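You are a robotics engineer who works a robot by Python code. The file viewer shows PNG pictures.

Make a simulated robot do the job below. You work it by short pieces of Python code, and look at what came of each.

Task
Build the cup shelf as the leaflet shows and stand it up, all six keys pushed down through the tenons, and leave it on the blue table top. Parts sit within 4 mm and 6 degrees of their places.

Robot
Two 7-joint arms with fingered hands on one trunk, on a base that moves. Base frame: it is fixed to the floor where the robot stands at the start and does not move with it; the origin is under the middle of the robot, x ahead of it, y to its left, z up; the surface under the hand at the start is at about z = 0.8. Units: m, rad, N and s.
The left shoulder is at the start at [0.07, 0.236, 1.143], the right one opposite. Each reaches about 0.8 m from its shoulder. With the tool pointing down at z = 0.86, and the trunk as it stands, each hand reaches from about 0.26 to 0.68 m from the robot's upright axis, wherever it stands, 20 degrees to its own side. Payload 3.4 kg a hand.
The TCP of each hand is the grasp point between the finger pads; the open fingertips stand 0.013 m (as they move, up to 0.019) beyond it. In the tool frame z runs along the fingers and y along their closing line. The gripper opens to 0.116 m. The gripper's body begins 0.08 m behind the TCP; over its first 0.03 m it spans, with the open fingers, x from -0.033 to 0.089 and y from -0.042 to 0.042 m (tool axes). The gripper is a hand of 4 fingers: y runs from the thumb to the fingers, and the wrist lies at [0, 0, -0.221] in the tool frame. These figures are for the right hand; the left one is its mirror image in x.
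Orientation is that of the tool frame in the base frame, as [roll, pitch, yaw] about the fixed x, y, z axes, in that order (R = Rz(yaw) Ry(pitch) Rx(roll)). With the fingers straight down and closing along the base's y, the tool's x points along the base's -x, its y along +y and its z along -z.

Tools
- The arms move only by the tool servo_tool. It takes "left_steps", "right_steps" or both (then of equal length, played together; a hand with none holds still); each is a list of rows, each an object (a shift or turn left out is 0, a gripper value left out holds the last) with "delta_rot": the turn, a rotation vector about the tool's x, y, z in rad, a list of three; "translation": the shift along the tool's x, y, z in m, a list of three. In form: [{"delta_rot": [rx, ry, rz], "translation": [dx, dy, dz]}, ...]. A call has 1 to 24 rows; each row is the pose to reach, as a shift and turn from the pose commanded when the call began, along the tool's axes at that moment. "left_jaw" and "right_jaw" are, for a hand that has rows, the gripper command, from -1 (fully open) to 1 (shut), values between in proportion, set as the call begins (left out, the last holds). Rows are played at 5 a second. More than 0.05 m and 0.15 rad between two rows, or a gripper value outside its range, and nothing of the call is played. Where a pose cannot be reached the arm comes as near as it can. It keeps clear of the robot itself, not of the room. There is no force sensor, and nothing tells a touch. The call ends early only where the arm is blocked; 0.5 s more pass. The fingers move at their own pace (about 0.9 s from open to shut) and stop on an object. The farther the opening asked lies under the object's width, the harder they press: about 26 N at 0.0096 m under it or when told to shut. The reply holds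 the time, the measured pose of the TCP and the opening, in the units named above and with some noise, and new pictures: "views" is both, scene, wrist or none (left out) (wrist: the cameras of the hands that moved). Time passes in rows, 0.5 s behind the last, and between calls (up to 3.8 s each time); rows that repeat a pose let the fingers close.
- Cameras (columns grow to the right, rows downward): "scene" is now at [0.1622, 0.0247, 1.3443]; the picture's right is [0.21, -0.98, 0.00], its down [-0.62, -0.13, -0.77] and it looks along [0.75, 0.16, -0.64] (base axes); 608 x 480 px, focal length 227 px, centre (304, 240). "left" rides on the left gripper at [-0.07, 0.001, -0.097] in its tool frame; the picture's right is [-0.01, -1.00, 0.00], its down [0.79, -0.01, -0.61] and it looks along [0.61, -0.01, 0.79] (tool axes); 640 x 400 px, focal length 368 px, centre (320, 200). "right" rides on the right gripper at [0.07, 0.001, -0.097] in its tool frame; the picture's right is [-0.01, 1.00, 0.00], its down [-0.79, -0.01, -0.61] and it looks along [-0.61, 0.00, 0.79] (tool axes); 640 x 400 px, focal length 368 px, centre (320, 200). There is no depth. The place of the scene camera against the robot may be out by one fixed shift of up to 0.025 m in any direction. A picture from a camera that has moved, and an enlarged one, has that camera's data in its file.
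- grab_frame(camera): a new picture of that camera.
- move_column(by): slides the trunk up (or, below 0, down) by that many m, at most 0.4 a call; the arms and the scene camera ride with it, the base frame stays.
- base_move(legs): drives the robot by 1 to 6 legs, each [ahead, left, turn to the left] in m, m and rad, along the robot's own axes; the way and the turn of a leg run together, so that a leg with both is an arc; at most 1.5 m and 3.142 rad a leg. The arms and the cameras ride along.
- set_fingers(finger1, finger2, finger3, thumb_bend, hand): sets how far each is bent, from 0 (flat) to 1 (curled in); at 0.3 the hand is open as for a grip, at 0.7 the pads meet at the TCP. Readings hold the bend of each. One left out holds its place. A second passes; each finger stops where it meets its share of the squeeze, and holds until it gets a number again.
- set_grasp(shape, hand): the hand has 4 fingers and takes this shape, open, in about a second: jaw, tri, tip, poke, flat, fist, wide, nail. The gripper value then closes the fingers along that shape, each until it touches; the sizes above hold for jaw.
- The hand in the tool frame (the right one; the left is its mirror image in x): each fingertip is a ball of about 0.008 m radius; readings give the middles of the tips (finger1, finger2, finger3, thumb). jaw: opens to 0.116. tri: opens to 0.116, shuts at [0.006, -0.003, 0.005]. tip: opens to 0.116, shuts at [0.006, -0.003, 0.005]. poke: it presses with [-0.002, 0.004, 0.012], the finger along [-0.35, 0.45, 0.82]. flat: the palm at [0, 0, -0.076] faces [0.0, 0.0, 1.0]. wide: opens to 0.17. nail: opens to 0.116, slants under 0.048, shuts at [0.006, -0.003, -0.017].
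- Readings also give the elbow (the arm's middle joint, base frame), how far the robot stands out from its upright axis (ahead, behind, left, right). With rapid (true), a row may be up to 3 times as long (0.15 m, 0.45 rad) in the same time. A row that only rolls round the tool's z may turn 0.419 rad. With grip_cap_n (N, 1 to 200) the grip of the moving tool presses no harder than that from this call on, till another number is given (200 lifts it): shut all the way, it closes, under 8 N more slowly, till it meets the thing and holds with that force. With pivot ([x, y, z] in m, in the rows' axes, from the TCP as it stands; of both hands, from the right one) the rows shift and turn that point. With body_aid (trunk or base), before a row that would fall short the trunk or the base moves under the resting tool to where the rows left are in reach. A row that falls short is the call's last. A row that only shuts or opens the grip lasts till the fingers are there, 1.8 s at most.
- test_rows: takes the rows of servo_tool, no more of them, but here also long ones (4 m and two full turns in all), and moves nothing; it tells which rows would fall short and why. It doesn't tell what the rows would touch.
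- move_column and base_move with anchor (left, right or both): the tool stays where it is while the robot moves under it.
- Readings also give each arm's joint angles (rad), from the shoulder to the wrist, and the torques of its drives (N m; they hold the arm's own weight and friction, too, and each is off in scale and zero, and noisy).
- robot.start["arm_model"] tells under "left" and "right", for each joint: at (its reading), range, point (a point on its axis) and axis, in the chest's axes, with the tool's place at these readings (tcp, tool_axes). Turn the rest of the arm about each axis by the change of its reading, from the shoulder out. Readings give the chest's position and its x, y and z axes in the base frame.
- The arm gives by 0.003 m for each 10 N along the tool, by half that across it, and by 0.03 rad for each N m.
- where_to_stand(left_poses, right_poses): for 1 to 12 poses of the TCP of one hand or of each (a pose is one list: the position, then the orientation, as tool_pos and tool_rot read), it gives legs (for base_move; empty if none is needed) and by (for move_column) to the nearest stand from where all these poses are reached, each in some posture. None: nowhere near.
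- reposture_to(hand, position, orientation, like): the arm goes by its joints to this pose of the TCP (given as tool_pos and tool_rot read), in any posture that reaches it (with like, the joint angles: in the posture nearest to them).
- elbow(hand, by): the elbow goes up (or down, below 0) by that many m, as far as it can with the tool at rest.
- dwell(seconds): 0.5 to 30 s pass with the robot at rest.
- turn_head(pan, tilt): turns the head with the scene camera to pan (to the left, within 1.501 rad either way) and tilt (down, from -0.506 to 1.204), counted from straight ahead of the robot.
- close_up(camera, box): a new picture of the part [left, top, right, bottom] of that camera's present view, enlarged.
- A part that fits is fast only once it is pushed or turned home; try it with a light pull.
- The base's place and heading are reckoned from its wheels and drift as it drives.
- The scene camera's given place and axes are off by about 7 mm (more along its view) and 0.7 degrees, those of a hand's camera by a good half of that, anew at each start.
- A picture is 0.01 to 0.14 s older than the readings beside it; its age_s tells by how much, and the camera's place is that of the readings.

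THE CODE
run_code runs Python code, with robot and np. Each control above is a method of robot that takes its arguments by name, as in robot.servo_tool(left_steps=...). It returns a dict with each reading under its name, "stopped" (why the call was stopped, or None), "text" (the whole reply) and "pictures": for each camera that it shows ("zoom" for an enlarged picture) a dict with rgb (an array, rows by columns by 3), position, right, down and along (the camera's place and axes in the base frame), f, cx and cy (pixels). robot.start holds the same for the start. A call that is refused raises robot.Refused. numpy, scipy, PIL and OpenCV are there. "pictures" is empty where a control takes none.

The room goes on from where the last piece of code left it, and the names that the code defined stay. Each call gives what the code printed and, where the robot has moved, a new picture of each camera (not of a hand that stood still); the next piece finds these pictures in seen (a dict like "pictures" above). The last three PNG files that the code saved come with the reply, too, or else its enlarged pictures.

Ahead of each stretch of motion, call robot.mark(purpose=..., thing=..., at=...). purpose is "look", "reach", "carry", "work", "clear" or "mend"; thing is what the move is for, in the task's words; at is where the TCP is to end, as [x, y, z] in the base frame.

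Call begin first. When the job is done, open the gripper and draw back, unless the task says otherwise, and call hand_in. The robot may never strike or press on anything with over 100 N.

Request:
begin()

```text
The code runs in /workdir/runs/start0.
time: 0.0
left_tool_pos: [0.4017, 0.3155, 1.0846]
left_tool_rot: [3.14, 0.0, -3.14]
left_opening: 0.1159
left_shape: jaw
left_bend: [0.3, 0.3, 0.3, 0.3]
left_fingertips: [[-0.0187, 0.0657, 0.005], [0.0189, 0.0655, 0.005], [0.0201, -0.0657, 0.0049], [-0.0186, -0.0654, 0.0051]]
left_joint angles: [-0.223, 2.142, 0.501, 1.939, 2.168, -1.566, 2.149]
left_joint torques: [6.34, 5.87, 5.45, -3.61, 0.0, 0.07, 0.05]
left_elbow: [0.1295, 0.4592, 1.2907]
right_tool_pos: [0.567, -0.0505, 1.0468]
right_tool_rot: [-3.139, -0.002, 3.141]
right_opening: 0.1159
right_shape: jaw
right_bend: [0.3, 0.3, 0.3, 0.3]
right_fingertips: [[0.0194, 0.0663, 0.0046], [-0.0191, 0.0658, 0.0047], [-0.019, -0.066, 0.005], [0.0189, -0.0661, 0.0049]]
right_joint angles: [1.684, 0.117, -1.288, 0.92, -1.663, 1.873, 2.377]
right_joint torques: [13.62, -0.11, 4.66, 1.2, -0.09, 0.03, -0.01]
right_elbow: [0.3402, -0.2408, 1.1825]
trunk travel left (down, up): [-0.65, 0.29]
robot x, y, heading: [0.0022, 0.0017, -0.003]
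stands out: [0.618, 0.263, 0.537, 0.314]
chest position: [0.0033, 0.002, 1.1429]
chest axes: [[1.0, 0.0, -0.0028], [0.0, 1.0, -0.0011], [0.0028, 0.0011, 1.0]]
head pan, tilt: [0.211, 0.689]
at 0 s; pictures: scene, right, left
```

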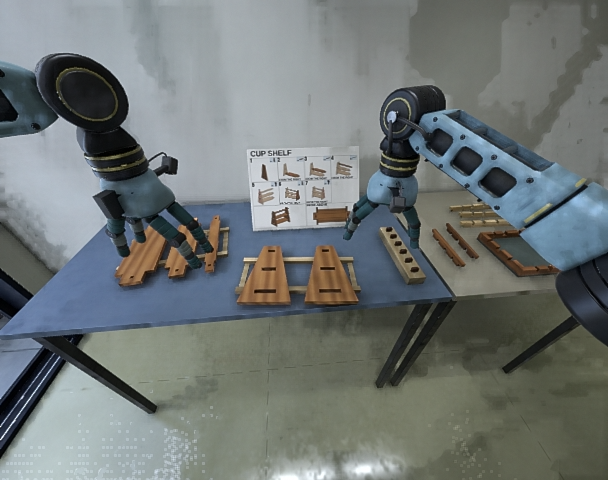

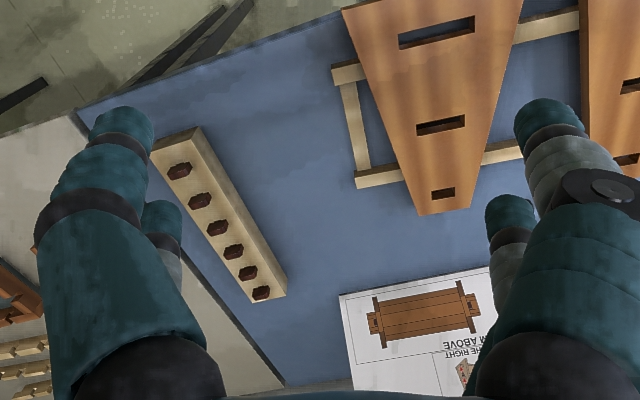

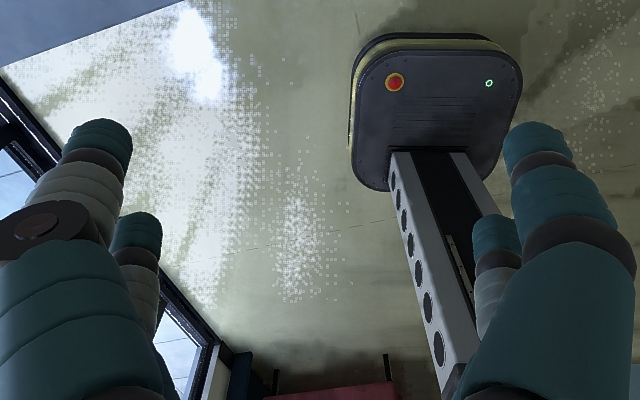

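```python
from PIL import Image
import json
def save(p,name):
    Image.fromarray(np.asarray(p['rgb']).astype(np.uint8)).save(name)
print(robot.start.keys())
print(robot.start['arm_model'])
r=robot.close_up(camera='scene',box=[240,140,368,236])
print(r['text'])
z=r['pictures']['zoom']; print(z['rgb'].shape, {k:v for k,v in z.items() if k!='rgb'})
save(z,'leaf.png')
r=robot.close_up(camera='scene',box=[225,225,385,320]); save(r['pictures']['zoom'],'sides.png')
r=robot.close_up(camera='scene',box=[100,195,250,305]); save(r['pictures']['zoom'],'shelves.png')
```

```text
dict_keys(['stopped', 'text', 'time', 'left_tool_pos', 'left_tool_rot', 'left_opening', 'left_shape', 'left_bend', 'left_fingertips', 'left_joint angles', 'left_joint torques', 'left_elbow', 'right_tool_pos', 'right_tool_rot', 'right_opening', 'right_shape', 'right_bend', 'right_fingertips', 'right_joint angles', 'right_joint torques', 'right_elbow', 'trunk travel left (down, up)', 'robot x, y, heading', 'stands out', 'chest position', 'chest axes', 'head pan, tilt', 'pictures', 'arm_model'])
{'left': {'at': [-0.22358, 2.14152, 0.50021, 1.93889, 2.16735, -1.56521, 2.14763], 'range': [[-1.15192, 2.96706], [-0.40143, 2.56563], [-2.56563, 2.56563], [0.03491, 2.51327], [-2.86234, 2.86234], [-2.00713, 2.00713], [-3.00197, 3.00197]], 'point': [[0.0668, 0.1679, 0.0005], [0.0668, 0.2348, 0.0005], [0.0765, 0.3038, 0.0439], [0.1262, 0.4574, 0.1508], [0.2206, 0.4243, 0.1667], [0.3937, 0.3119, 0.1663], [0.3939, 0.312, 0.1113]], 'axis': [[0.0, -1.0, -0.0011], [0.9757, 0.0002, -0.2189], [-0.1183, -0.8409, -0.5281], [0.3063, 0.475, -0.825], [-0.8387, 0.5446, 0.0022], [-0.5446, -0.8387, -0.0041], [-0.005, -0.0016, 1.0]], 'slides': [False, False, False, False, False, False, False], 'tcp': [0.3948, 0.3123, -0.0551], 'tool_axes':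 [[-1.0, -0.001, -0.005], [-0.001, 1.0, 0.0016], [0.005, 0.0016, -1.0]]}, 'right': {'at': [1.68407, 0.11676, -1.28753, 0.91979, -1.66312, 1.87309, 2.37661], 'range': [[-1.15192, 2.96706], [-0.40143, 2.56563], [-2.56563, 2.56563], [0.03491, 2.51327], [-2.86234, 2.86234], [-2.00713, 2.00713], [-3.00197, 3.00197]], 'point': [[0.0668, -0.1705, 0.0001], [0.0668, -0.2374, 0.0], [0.1477, -0.2469, 0.0094], [0.3388, -0.2419, 0.0398], [0.4241, -0.1944, 0.0666], [0.5604, -0.0524, 0.1289], [0.5607, -0.0524, 0.0739]], 'axis': [[0.0, -1.0, -0.0011], [0.1158, 0.0011, -0.9933], [0.9865, -0.1166, 0.1148], [-0.1435, -0.2787, 0.9496], [0.6604, 0.6877, 0.3016], [-0.7207, 0.6932, -0.0025], [0.0046, 0.0012, -1.0]], 'slides': [False, False, False, False, False, False, False], 'tcp': [0.5614, -0.0522, -0.0925], 'tool_axes': [[-1.0, 0.001, -0.0046], [0.001, 1.0, 0.0012], [0.0046, 0.0012, -1.0]]}}
4.75 times; it has an f, cx and cy of its own
(480, 608, 3) {'position': array([0.1622, 0.0247, 1.3443]), 'right': array([ 2.093e-01, -9.778e-01,  5.000e-04]), 'down': array([-0.6246, -0.1341, -0.7693]), 'along': array([ 0.7523,  0.1607, -0.6389]), 'f': 1078.4, 'cx': 304.0, 'cy': 487.0, 'age_s': 0.048}
at 0 s; pictures: leaf.png, sides.png, shelves.png
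```

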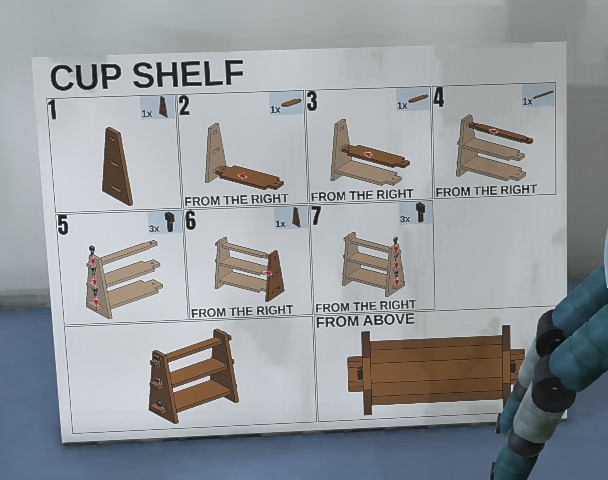

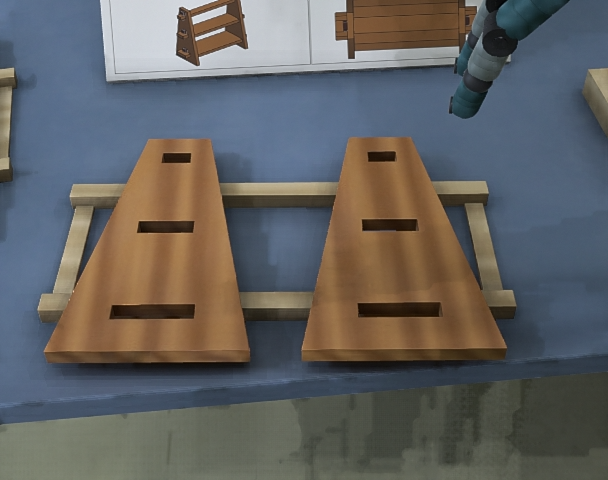

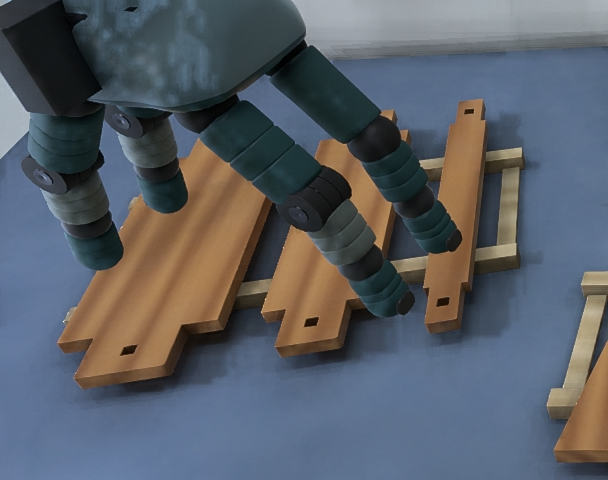

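```python
def zoom(cam,box,name):
    r=robot.close_up(camera=cam,box=box); z=r['pictures']['zoom']; save(z,name); return z
z1=zoom('scene',[245,155,309,207],'a.png')
z2=zoom('scene',[300,155,364,207],'b.png')
z3=zoom('scene',[250,190,364,240],'c.png')
```

```text
at 0 s; pictures: a.png, b.png, c.png
```

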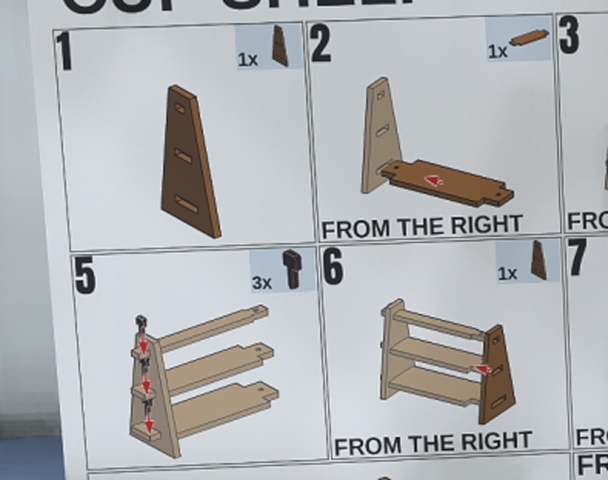

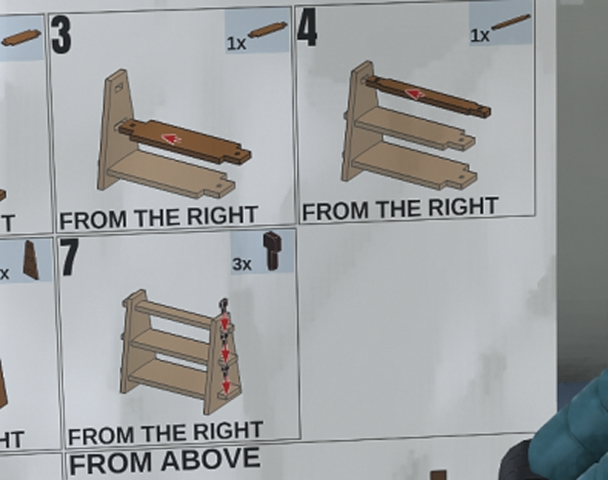

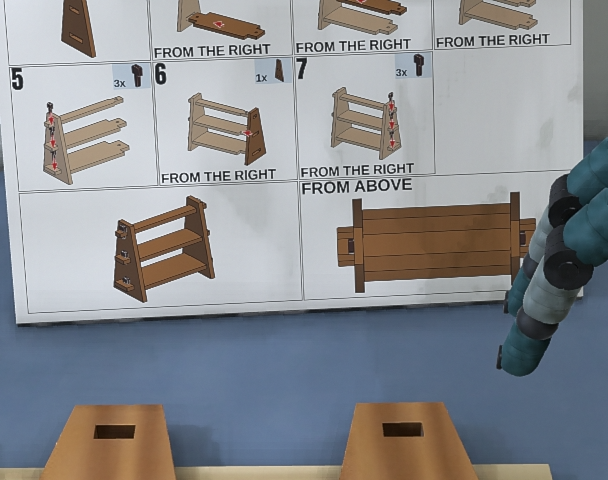

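```python
zk=zoom('scene',[365,215,445,295],'a.png')
zk2=zoom('right',[130,115,310,315],'b.png')
zk3=zoom('right',[335,255,515,400],'c.png')
```

```text
at 0 s; pictures: a.png, b.png, c.png
```

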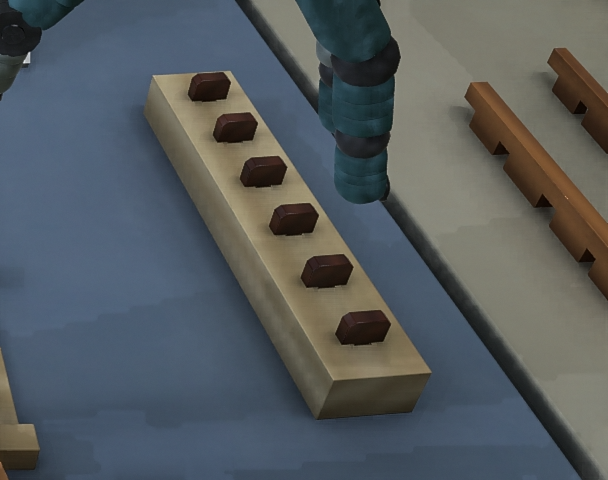

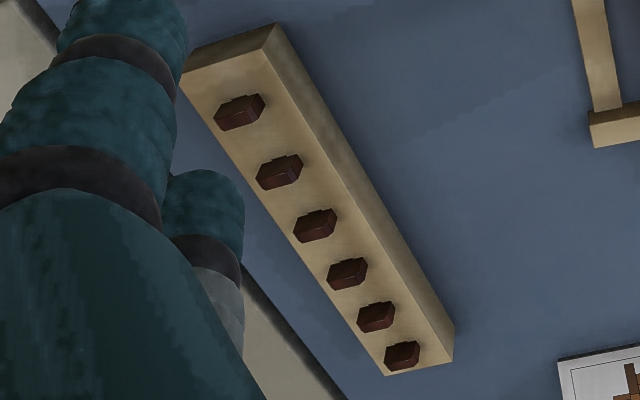

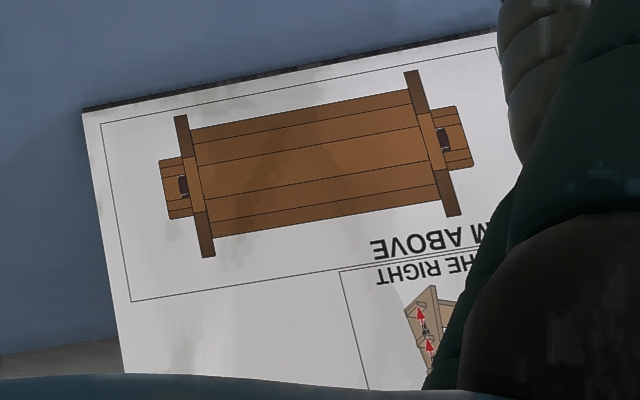

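```python
za=zoom('scene',[262,198,302,230],'a.png')
zb=zoom('scene',[254,176,284,206],'b.png')
zc=zoom('scene',[306,198,356,230],'c.png')
print(robot.start['pictures'].keys())
for k,v in robot.start['pictures'].items(): print(k,{a:b for a,b in v.items() if a!='rgb'})
```

```text
dict_keys(['scene', 'right', 'left'])
scene {'position': array([0.1622, 0.0247, 1.3443]), 'right': array([ 2.093e-01, -9.778e-01,  5.000e-04]), 'down': array([-0.6246, -0.1341, -0.7693]), 'along': array([ 0.7523,  0.1607, -0.6389]), 'f': 227.0, 'cx': 304.0, 'cy': 240.0, 'age_s': 0.048}
right {'position': array([ 0.4981, -0.0487,  1.1446]), 'right': array([ 0.0095,  0.9999, -0.0013]), 'down': array([ 0.7955, -0.0067,  0.6061]), 'along': array([ 0.606 , -0.0068, -0.7955]), 'f': 368.4, 'cx': 320.0, 'cy': 200.0, 'age_s': 0.044}
left {'position': array([0.4706, 0.3151, 1.182 ]), 'right': array([ 0.011 , -0.9999,  0.0013]), 'down': array([-0.7945, -0.008 ,  0.6071]), 'along': array([-0.607 , -0.0077, -0.7946]), 'f': 368.4, 'cx': 320.0, 'cy': 200.0, 'age_s': 0.049}
at 0 s; pictures: a.png, b.png, c.png
```

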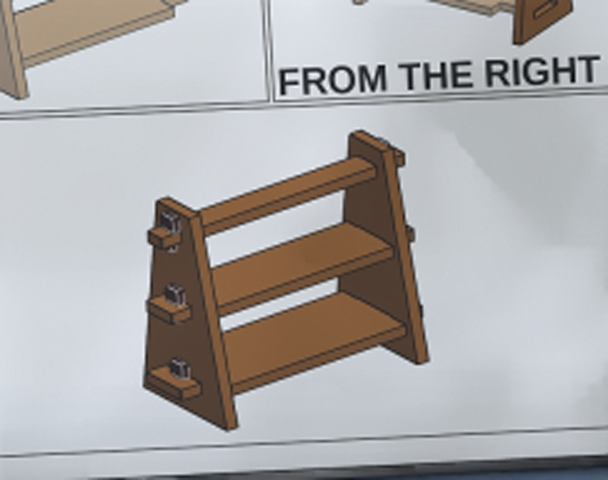

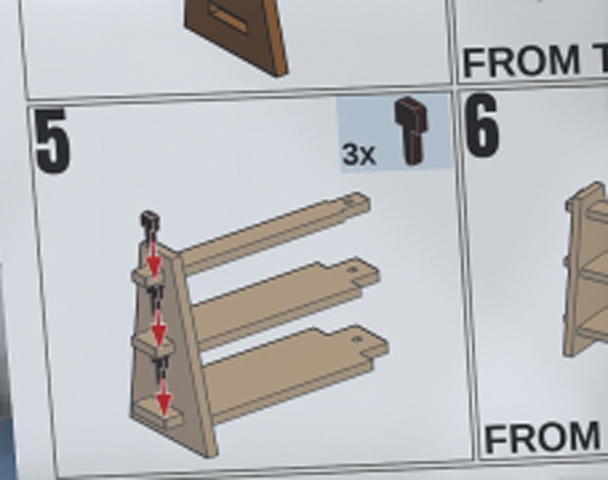

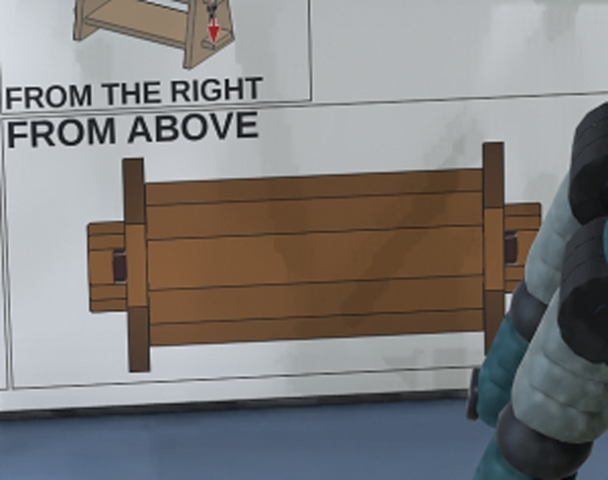

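```python
from scipy.spatial.transform import Rotation as Rot
import cv2
np.set_printoptions(precision=4,suppress=True,linewidth=150)
def ray(p,u,v):
    d=np.array(p['along'])+np.array(p['right'])*(u-p['cx'])/p['f']+np.array(p['down'])*(v-p['cy'])/p['f']
    return np.array(p['position'],float),d/np.linalg.norm(d)
def onz(p,u,v,z):
    o,d=ray(p,u,v); return o+d*(z-o[2])/d[2]
def onplane(p,u,v,pt,n):
    o,d=ray(p,u,v); return o+d*np.dot(np.array(pt)-o,n)/np.dot(d,n)
def proj(p,X):
    d=np.asarray(X,float)-np.array(p['position'])
    M=np.array([p['right'],p['down'],p['along']]).T
    c=np.linalg.solve(M,d.T).T
    return np.stack([p['cx']+p['f']*c[...,0]/c[...,2],p['cy']+p['f']*c[...,1]/c[...,2]],-1)
def tri(*obs):
    A=np.zeros((3,3));b=np.zeros(3);rs=[]
    for p,u,v in obs:
        o,d=ray(p,u,v);M=np.eye(3)-np.outer(d,d);A+=M;b+=M@o;rs.append((o,M))
    X=np.linalg.solve(A,b)
    return X,[round(float(np.linalg.norm(M@(X-o))),4) for o,M in rs]
sA=zoom('scene',[232,238,312,312],'a.png')
sB=zoom('scene',[292,238,372,312],'b.png')
rB=zoom('right',[330,0,600,225],'c.png')
for z in (sA,sB,rB): print({a:b for a,b in z.items() if a!='rgb'})
```

```text
{'position': array([0.1622, 0.0247, 1.3443]), 'right': array([ 0.2093, -0.9778,  0.0005]), 'down': array([-0.6246, -0.1341, -0.7693]), 'along': array([ 0.7523,  0.1607, -0.6389]), 'f': 1472.6, 'cx': 511.6, 'cy': 13.0, 'age_s': 0.048}
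{'position': array([0.1622, 0.0247, 1.3443]), 'right': array([ 0.2093, -0.9778,  0.0005]), 'down': array([-0.6246, -0.1341, -0.7693]), 'along': array([ 0.7523,  0.1607, -0.6389]), 'f': 1472.6, 'cx': 122.4, 'cy': 13.0, 'age_s': 0.048}
{'position': array([ 0.4981, -0.0487,  1.1446]), 'right': array([ 0.0095,  0.9999, -0.0013]), 'down': array([ 0.7955, -0.0067,  0.6061]), 'along': array([ 0.606 , -0.0068, -0.7955]), 'f': 654.9, 'cx': 71.1, 'cy': 355.6, 'age_s': 0.044}
at 0 s; pictures: a.png, b.png, c.png
```

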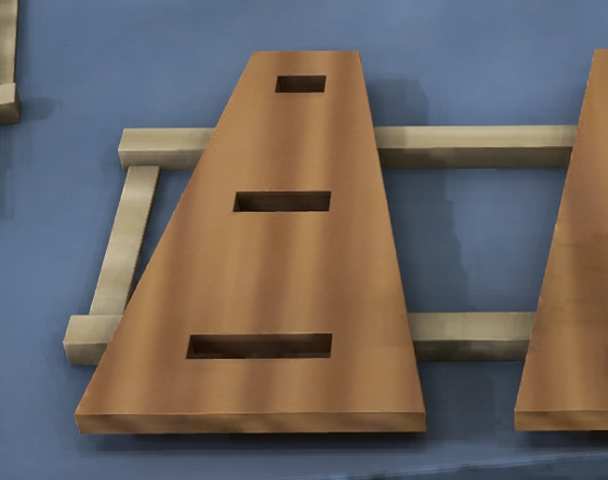

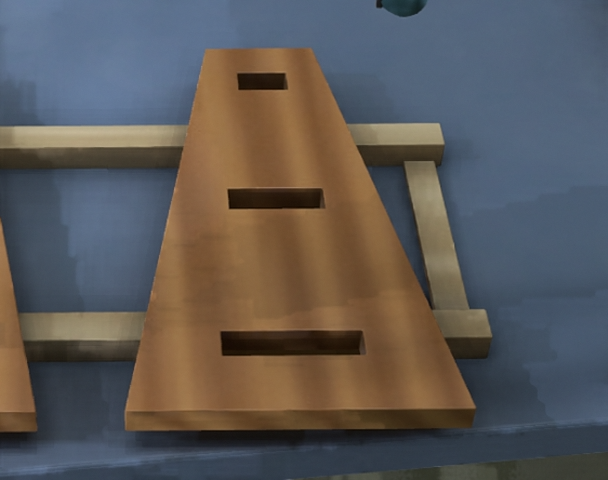

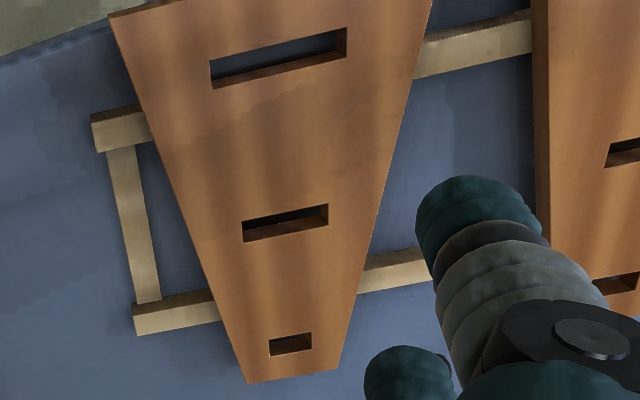

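```python
pairs=[((205,48),(338,368)),((312,48),(247,383)),((475,408),(109,18)),((221,331),(346,55)),((362,330),(213,89)),((221,355),(347,27)),((366,354),(209,60)),
((228,188),(328,225)),((322,188),(245,242)),((228,208),(328,203)),((325,208),(242,221)),((238,73),(311,349)),((285,73),(270,356)),((237,89),(311,333)),((287,89),(269,340))]
for a,b in pairs:
    X,e=tri((sB,*a),(rB,*b)); print(X,e)
print()
for a,b in [((486,310),(91,123)),((440,123),(137,336))]:
    print(tri((sB,*a),(rB,*b)))
# key rack
for a,b in [((430,373),(180,86)),((333,379),(262,49)),((152,75),(452,362)),((231,71),(386,376))]:
    print(tri((zk,*a),(zk2,*b)))
```

```text
[0.7373 0.1043 0.8419] [0.0018, 0.0018]
[0.7428 0.0501 0.8478] [0.0024, 0.0024]
[ 0.553  -0.0377  0.8265] [0.0049, 0.0049]
[0.568  0.0698 0.8303] [0.0034, 0.0034]
[0.5817 0.0112 0.8301] [0.0045, 0.0045]
[0.557  0.0681 0.8282] [0.0035, 0.0035]
[0.5697 0.0082 0.8292] [0.0043, 0.0043]
[0.6479 0.0789 0.8356] [0.003, 0.003]
[0.6554 0.0362 0.8382] [0.0039, 0.0039]
[0.6369 0.0771 0.8336] [0.0028, 0.0028]
[0.6447 0.0335 0.8361] [0.0038, 0.0038]
[0.7231 0.0852 0.8413] [0.0025, 0.0025]
[0.7268 0.0618 0.8426] [0.0027, 0.0027]
[0.7141 0.0842 0.8383] [0.0023, 0.0023]
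[0.716  0.0595 0.8417] [0.0027, 0.0027]

(array([ 0.596 , -0.0425,  0.8371]), [0.0018, 0.0018])
(array([ 0.7193, -0.0163,  0.8313]), [0.0045, 0.0045])
(array([ 0.7092, -0.2472,  0.7919]), [0.0067, 0.0067])
(array([ 0.6725, -0.1866,  0.816 ]), [0.0067, 0.0067])
(array([ 0.8034, -0.09  ,  0.9014]), [0.0043, 0.0043])
(array([ 0.8109, -0.1278,  0.9046]), [0.007, 0.007])
at 0 s; pictures: none, as the robot has not moved
```

```python
S0=robot.start
def pose(r,h):
    return np.array(r[h+'_tool_pos'],float),Rot.from_euler('xyz',r[h+'_tool_rot']).as_matrix()
def tipsW(r,h):
    p,R=pose(r,h); return np.array(r[h+'_fingertips'])@R.T+p
def ortho(p,z,xr,yr,res=0.001):
    xs=np.arange(xr[1],xr[0],-res); ys=np.arange(yr[1],yr[0],-res)
    X,Y=np.meshgrid(xs,ys,indexing='ij')
    uv=proj(p,np.stack([X.ravel(),Y.ravel(),np.full(X.size,z)],1)).reshape(*X.shape,2).astype(np.float32)
    im=cv2.remap(np.asarray(p['rgb']).astype(np.uint8),uv[...,0]-0.5,uv[...,1]-0.5,cv2.INTER_CUBIC)
    im=np.ascontiguousarray(im)
    for x in np.arange(np.ceil(xr[0]*10)/10,xr[1],0.1):
        i=int((xr[1]-x)/res); cv2.line(im,(0,i),(12,i),(255,255,0),1); cv2.putText(im,'%.1f'%x,(14,i+4),0,0.4,(255,255,0),1)
    for y in np.arange(np.ceil(yr[0]*10)/10,yr[1],0.1):
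        j=int((yr[1]-y)/res); cv2.line(im,(j,0),(j,12),(255,255,0),1); cv2.putText(im,'%.1f'%y,(j-10,24),0,0.4,(255,255,0),1)
    return im
big=zoom('scene',[0,130,470,400],'x.png')
Image.fromarray(ortho(big,0.8,(0.25,1.15),(-0.45,1.05),0.0015)).save('a.png')
hl=zoom('scene',[95,195,225,285],'x.png'); hr=zoom('scene',[330,180,440,265],'x.png')
def marks(p,pts,name,col=(255,0,0),rad=None):
    im=np.ascontiguousarray(np.asarray(p['rgb']).astype(np.uint8)).copy()
    for X in pts:
        u=proj(p,X); dd=np.dot(np.array(X)-p['position'],p['along'])
        cv2.circle(im,(int(round(u[0]*16)),int(round(u[1]*16))),int(16*(rad*p['f']/dd if rad else 2)),col,1,cv2.LINE_AA,4)
    Image.fromarray(im).save(name)
marks(hl,tipsW(S0,'left'),'b.png',rad=0.008); marks(hr,tipsW(S0,'right'),'c.png',rad=0.008)
print(proj(hl,tipsW(S0,'left')),proj(hr,tipsW(S0,'right')))
import os; os.remove('x.png')
```

```text
[[233.2295 226.1342]
 [158.8471 288.8186]
 [477.9203 344.1374]
 [535.1183 272.5659]] [[ 88.7853 318.2722]
 [ 96.6465 260.718 ]
 [437.5978 302.9402]
 [452.3321 364.9984]]
at 0 s; pictures: a.png, b.png, c.png
```

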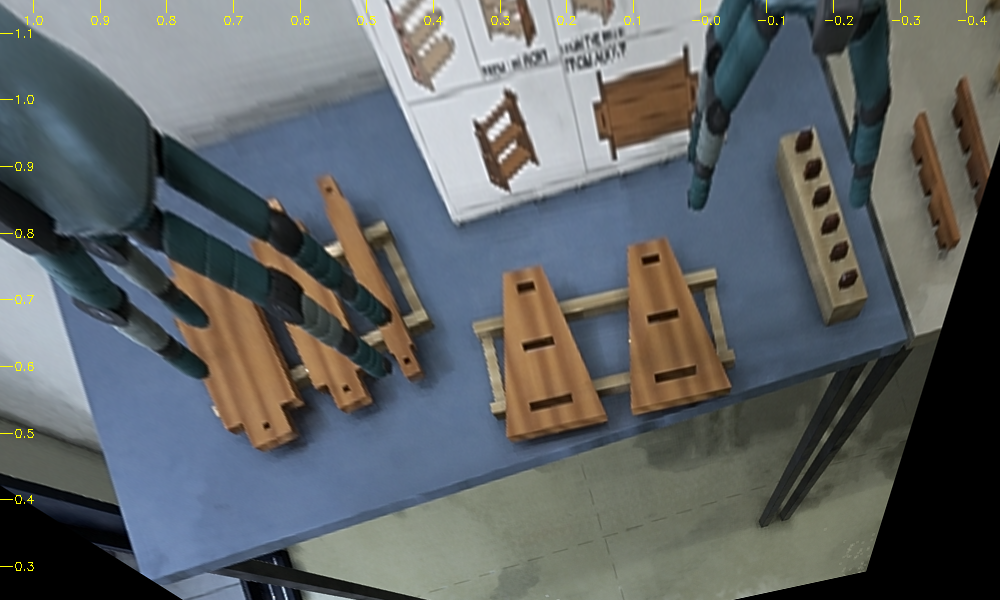

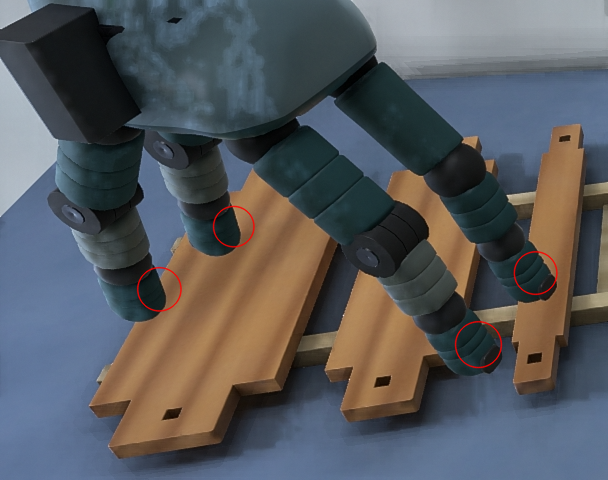

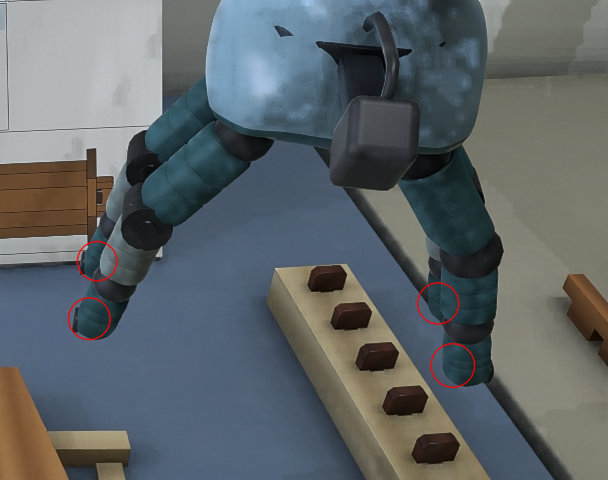

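```python
import time
def getz(cam,box):
    return robot.close_up(camera=cam,box=[int(round(b)) for b in box])['pictures']['zoom']
def zat(cam,p,X,w,h=None):
    u=proj(p,X); W,H=(608,480) if cam=='scene' else (640,400)
    h=h or w*H/W
    l=min(max(u[0]-w/2,0),W-w); t=min(max(u[1]-h/2,0),H-h)
    return getz(cam,[l,t,l+w,t+h])
sc=S0['pictures']['scene']
t1=getz('scene',[105,230,165,277]); t2=getz('scene',[172,232,232,279]); t3=getz('scene',[335,205,430,260])
save(t1,'a.png');save(t2,'b.png');save(t3,'c.png')
for t in (t1,t2,t3): print(t['f'],t['cx'],t['cy'])
```

```text
2300.6 2016.5 103.2
2300.6 1337.6 82.9
1453.0 -198.4 288.0
at 0 s; pictures: a.png, b.png, c.png
```

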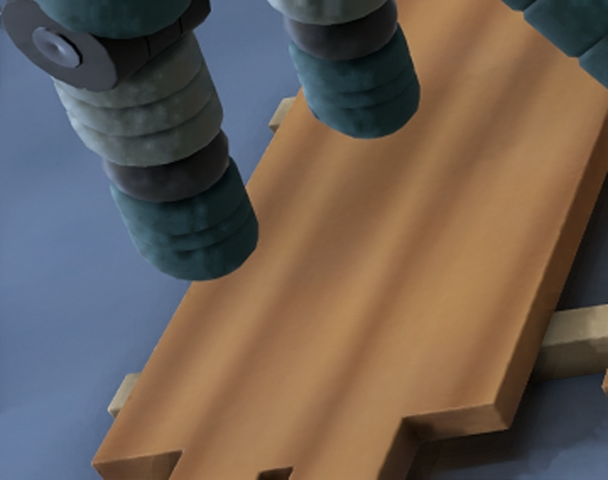

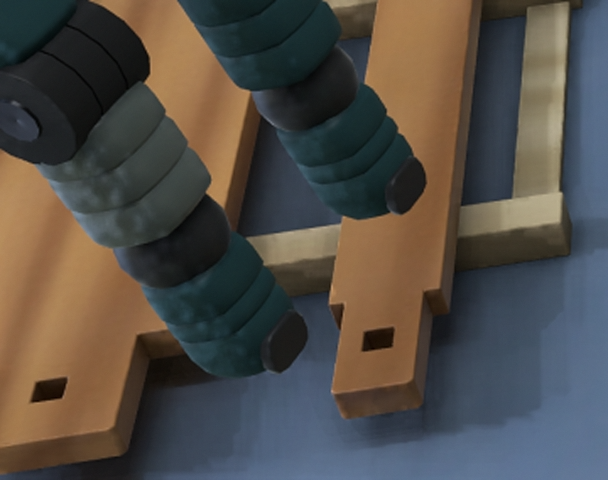

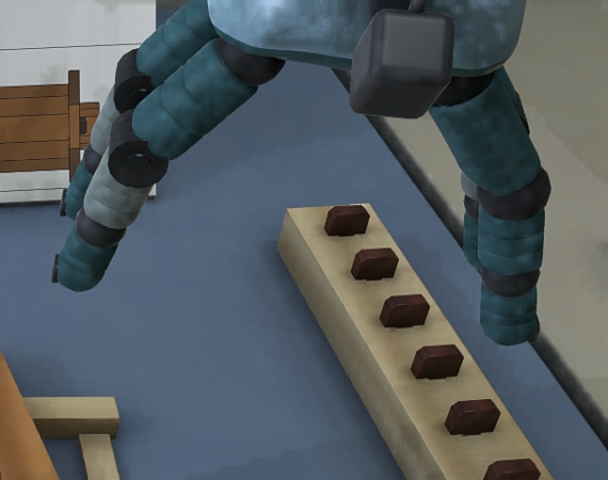

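```python
from scipy.optimize import least_squares
def adj(p,dt,dr):
    q=dict(p); Rr=Rot.from_rotvec(dr).as_matrix()
    q['position']=np.array(p['position'])+dt
    for k in('right','down','along'): q[k]=Rr@np.array(p[k])
    return q
TL=tipsW(S0,'left');TR=tipsW(S0,'right')
tipobs=[(t1,TL[1],(198,228)),(t1,TL[0],(365,92)),(t2,TL[2],(238,327)),(t2,TL[3],(365,172)),(t3,TR[0],(82,266)),(t3,TR[3],(511,319))]
def res(x):
    r=[]
    for p,X,u in tipobs:
        q=adj(p,x[:3],x[3:6]); d=np.dot(X-q['position'],q['along'])
        r+=list((proj(q,X)-u)/q['f']*d/0.0012)
    qs=adj(sB,x[:3],x[3:6]); qr=adj(rB,x[6:9],x[9:12])
    for a,b in pairs:
        r+=list((onz(qs,*a,x[12])-onz(qr,*b,x[12]))[:2]/0.0008)
    r+=list(x[:3]/0.015)+list(x[3:6]/0.009)+list(x[6:9]/0.003)+list(x[9:12]/0.005)
    return np.array(r)
x0=np.zeros(13);x0[12]=0.83
s=least_squares(res,x0);print(s.x,s.cost);print(np.sqrt(np.diag(np.linalg.inv(s.jac.T@s.jac))));print(s.fun[:12])
xs=s.x
def SC(p): return adj(p,xs[:3],xs[3:6])
h=xs[12]
for nm,p,pts in [('B',sB,[(205,48),(312,48),(475,408),(125,410)]),('A',sA,[(252,51),(360,51),(424,412),(75,415)]),
 ('Bs1',sB,[(221,331),(362,330),(366,354),(221,355)]),('Bs2',sB,[(228,188),(322,188),(325,208),(228,208)]),('Bs3',sB,[(238,73),(285,73),(287,89),(237,89)])]:
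    P=np.array([onz(SC(p),*a,h) for a in pts]); print(nm,P[:,:2].ravel(),np.linalg.norm(P-np.roll(P,-1,0),axis=1))
```

```text
[ 0.0093  0.0022 -0.006   0.006   0.0024 -0.0021 -0.0003 -0.0033  0.0013 -0.0012  0.0017 -0.008   0.8257] 9.24284513950489
[0.0016 0.0024 0.0018 0.0039 0.0047 0.0034 0.0027 0.0016 0.0022 0.0044 0.0043 0.0036 0.0044]
[ 0.5721  0.1881  0.6812 -0.558  -0.8407  0.2476 -0.6908 -0.6259 -0.1424  0.3518  0.8368  0.3374]
B [ 0.7537  0.1087  0.765   0.0533  0.5541 -0.037   0.524   0.1036] [0.0565 0.2294 0.1438 0.2298]
A [0.715  0.2854 0.7265 0.2294 0.5155 0.1396 0.485  0.2796] [0.0571 0.2293 0.1433 0.2301]
Bs1 [0.5718 0.0713 0.5847 0.0118 0.5723 0.009  0.5593 0.0693] [0.0609 0.0127 0.0616 0.0127]
Bs2 [0.656  0.0813 0.665  0.0375 0.6525 0.0348 0.6433 0.0793] [0.0447 0.0128 0.0455 0.0128]
Bs3 [0.7377 0.0887 0.7426 0.0649 0.7306 0.0623 0.7255 0.0874] [0.0243 0.0122 0.0256 0.0123]
at 0 s; pictures: none, as the robot has not moved
```

```python
def drop(p,top,bot,ztop):
    X=onz(p,*top,ztop); o,d=ray(p,*bot)
    # closest point on the vertical through X
    t=np.dot(X[:2]-o[:2],d[:2])/np.dot(d[:2],d[:2]); return X,(o+t*d)[2]
print('side thick',[h-drop(SC(p),a,b,h)[1] for p,a,b in [(sB,(125,410),(127,430)),(sB,(475,408),(472,427)),(sA,(424,412),(425,431)),(sA,(75,415),(80,434))]])
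print('rail',drop(SC(sB),(491,338),(487,357),h-0.013),drop(SC(sA),(63,343),(70,365),h-0.013))
bigc=SC(big)
e=getz('scene',[0,290,200,350]); e2=getz('scene',[350,270,470,320])
save(e,'a.png'); save(e2,'b.png')
for t in (e,e2): print(t['f'],t['cx'],t['cy'])
def orthoF(p,z,O,ang,xr,yr,res=0.001):
    q=dict(p); Rz=Rot.from_euler('z',-ang).as_matrix()
    q['position']=Rz@(np.array(p['position'])-np.array([O[0],O[1],0]))
    for k in('right','down','along'): q[k]=Rz@np.array(p[k])
    return ortho(q,z,xr,yr,res)
Image.fromarray(orthoF(bigc,0.795,(0,0),np.radians(17.5),(0.4,1.15),(-0.6,0.8),0.00125)).save('c.png')
```

```text
side thick [np.float64(0.0139999656912152), np.float64(0.012911649159134675), np.float64(0.01326413687100525), np.float64(0.013005861390892104)]
rail (array([ 0.6023, -0.0445,  0.8127]), np.float64(0.799351082745582)) (array([0.5266, 0.3073, 0.8127]), np.float64(0.7969994505855549))
690.2 924.2 -3.2
1150.3 -233.1 -38.7
at 0 s; pictures: a.png, b.png, c.png
```

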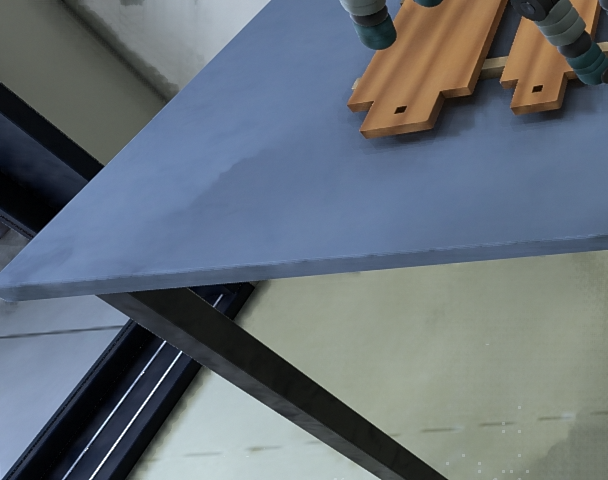

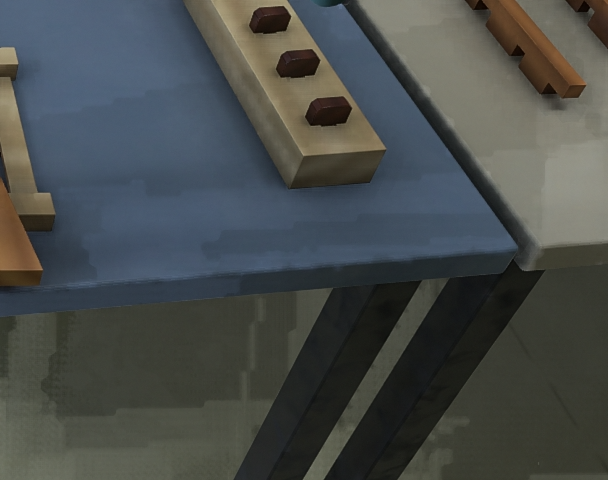

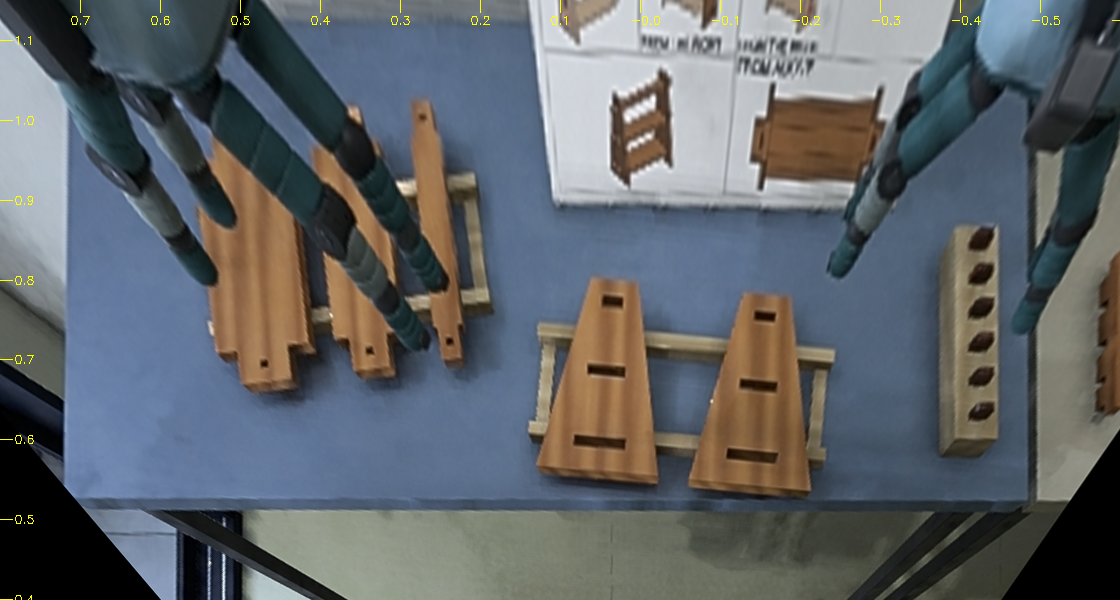

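```python
ANG=np.radians(17.5); RT=Rot.from_euler('z',ANG).as_matrix()
def T(X): return np.asarray(X)@RT   # base->table axes
sh=zoom('scene',[105,250,175,300],'a.png'); sh2=zoom('scene',[160,205,240,290],'b.png')
k1=zoom('scene',[392,245,432,290],'c.png')
for t in (sh,sh2,k1): print(t['f'],t['cx'],t['cy'])
for nm,p,pts,z in [('A',sA,[(252,51),(360,51),(424,412),(75,415)],h),('B',sB,[(205,48),(312,48),(475,408),(125,410)],h),('rails',sA,[(123,128),(119,150),(70,315),(63,343)],h-0.013),('railsB',sB,[(440,123),(444,145),(486,310),(491,338)],h-0.013)]:
    print(nm,np.array([T(onz(SC(p),*a,z))[:2] for a in pts]).ravel())
```

```text
1971.9 1728.5 -64.0
1282.1 891.3 197.6
2421.7 -848.0 -53.3
A [ 0.7677  0.0572  0.7618  0.0003  0.5336 -0.0218  0.5466  0.1208]
B [ 0.7515 -0.123   0.7457 -0.1792  0.5174 -0.2019  0.5309 -0.0588]
rails [0.7294 0.1227 0.7136 0.123  0.6101 0.1337 0.5946 0.1347]
railsB [ 0.6961 -0.2367  0.6804 -0.2346  0.5764 -0.2258  0.561  -0.2236]
at 0 s; pictures: a.png, b.png, c.png
```

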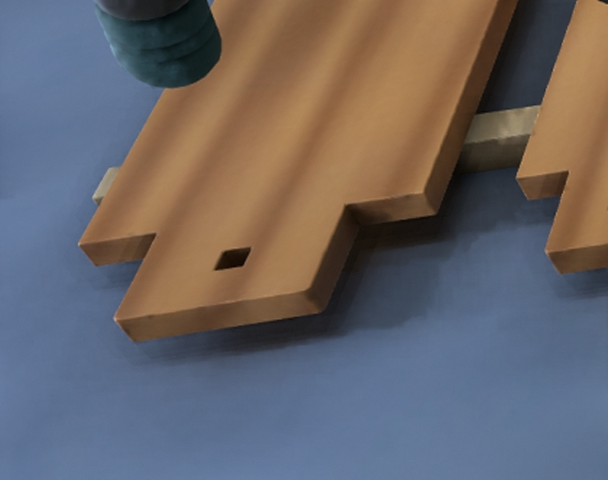

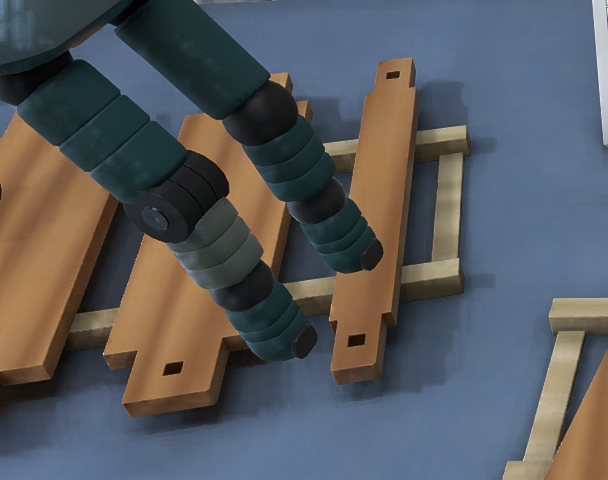

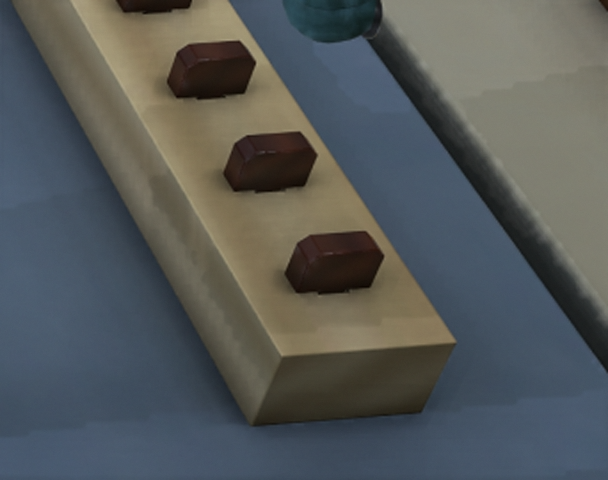

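```python
def poly(nm,p,pts,z):
    P=np.array([T(onz(SC(p),*a,z)) for a in pts]); print(nm,'\n',P[:,:2].ravel(),'\n  len',np.linalg.norm(P-np.roll(P,-1,0),axis=1)); return P
hs=h-0.001
poly('bot',sh,[(78,244),(156,233),(113,319),(309,290),(345,205),(425,194)],hs)
poly('bothole',sh,[(224,250),(251,247),(243,265),(213,270)],hs)
print('thick',[hs-drop(SC(sh),a,b,hs)[1] for a,b in [((113,319),(133,342)),((309,290),(322,313)),((425,194),(437,215)),((78,244),(96,266))]])
poly('mid',sh2,[(103,355),(137,351),(122,404),(211,390),(224,338)],hs)
poly('top',sh2,[(329,320),(336,319),(331,370),(376,363),(383,314),(393,312),(416,87),(411,87),(413,58),(379,61),(375,92),(366,93)],hs)
poly('tophole',sh2,[(350,336),(366,334),(364,346),(348,348)],hs)
z0=0.798
for zt in (0.83,0.835,0.84): print(zt,drop(SC(k1),(282,357),(254,425),zt),drop(SC(k1),(456,343),(421,412),zt))
zr=0.833
poly('rack',k1,[(282,357),(456,343)],zr)
print(drop(SC(k1),(310,259),(297,292),0.85),drop(SC(k1),(383,257),(371,288),0.85))
poly('keyfoot',k1,[(297,292),(371,288),(285,272)],zr)
poly('keytop',k1,[(315,256),(379,253),(367,231),(304,234)],0.852)
poly('keys',zk,[(364,317),(328,260),(295,209),(265,162),(237,118),(211,78)],0.852)
```

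```text
bot 
 [0.6796 0.4999 0.6822 0.4756 0.6436 0.4704 0.65   0.4109 0.6891 0.4158 0.6917 0.3898] 
  len [0.0245 0.0389 0.0598 0.0394 0.0261 0.1108]
bothole 
 [0.6716 0.4482 0.6721 0.4396 0.6638 0.4384 0.6625 0.4476] 
  len [0.0086 0.0083 0.0092 0.0091]
thick [np.float64(0.01221544891576587), np.float64(0.011277019840646885), np.float64(0.010725516039420513), np.float64(0.011511208158363817)]
mid 
 [0.6964 0.3605 0.6977 0.3429 0.6587 0.3373 0.664  0.2934 0.703  0.2981] 
  len [0.0176 0.0394 0.0441 0.0392 0.0627]
top 
 [0.7114 0.2432 0.7118 0.2395 0.6723 0.2331 0.675  0.2099 0.7132 0.2139 0.7143 0.2085 0.9411 0.2373 0.9415 0.2408 0.9788 0.2464 0.9774 0.2701 0.9379
 0.2648 0.9373 0.2708] 
  len [0.0038 0.0401 0.0234 0.0384 0.0054 0.2287 0.0035 0.0378 0.0238 0.0399 0.006  0.2275]
tophole 
 [0.6974 0.2286 0.6981 0.22   0.6888 0.2192 0.6881 0.2276] 
  len [0.0086 0.0094 0.0085 0.0093]
0.83 (array([ 0.6593, -0.1804,  0.83  ]), np.float64(0.8015841254312023)) (array([ 0.6741, -0.2275,  0.83  ]), np.float64(0.8008522663334111))
0.835 (array([ 0.6545, -0.1784,  0.835 ]), np.float64(0.8068636523363885)) (array([ 0.6692, -0.225 ,  0.835 ]), np.float64(0.8061389925351787))
0.84 (array([ 0.6497, -0.1763,  0.84  ]), np.float64(0.8121431792415748)) (array([ 0.6642, -0.2225,  0.84  ]), np.float64(0.811425718736946))
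rack 
 [ 0.5722 -0.3683  0.5721 -0.4174] 
  len [0.049 0.049]
(array([ 0.678 , -0.1846,  0.85  ]), np.float64(0.8369580435810351)) (array([ 0.6828, -0.2041,  0.85  ]), np.float64(0.8379177061540946))
keyfoot 
 [ 0.5942 -0.383   0.5935 -0.4041  0.6017 -0.3831] 
  len [0.0211 0.0225 0.0075]
keytop 
 [ 0.5903 -0.3804  0.5896 -0.3981  0.5977 -0.3988  0.5984 -0.3812] 
  len [0.0177 0.0082 0.0176 0.0082]
keys 
 [ 0.5941 -0.3882  0.6336 -0.3885  0.6722 -0.3885  0.7108 -0.3887  0.7499 -0.3889  0.7883 -0.3888] 
  len [0.0395 0.0386 0.0386 0.0391 0.0384 0.1942]
at 0 s; pictures: none, as the robot has not moved
```

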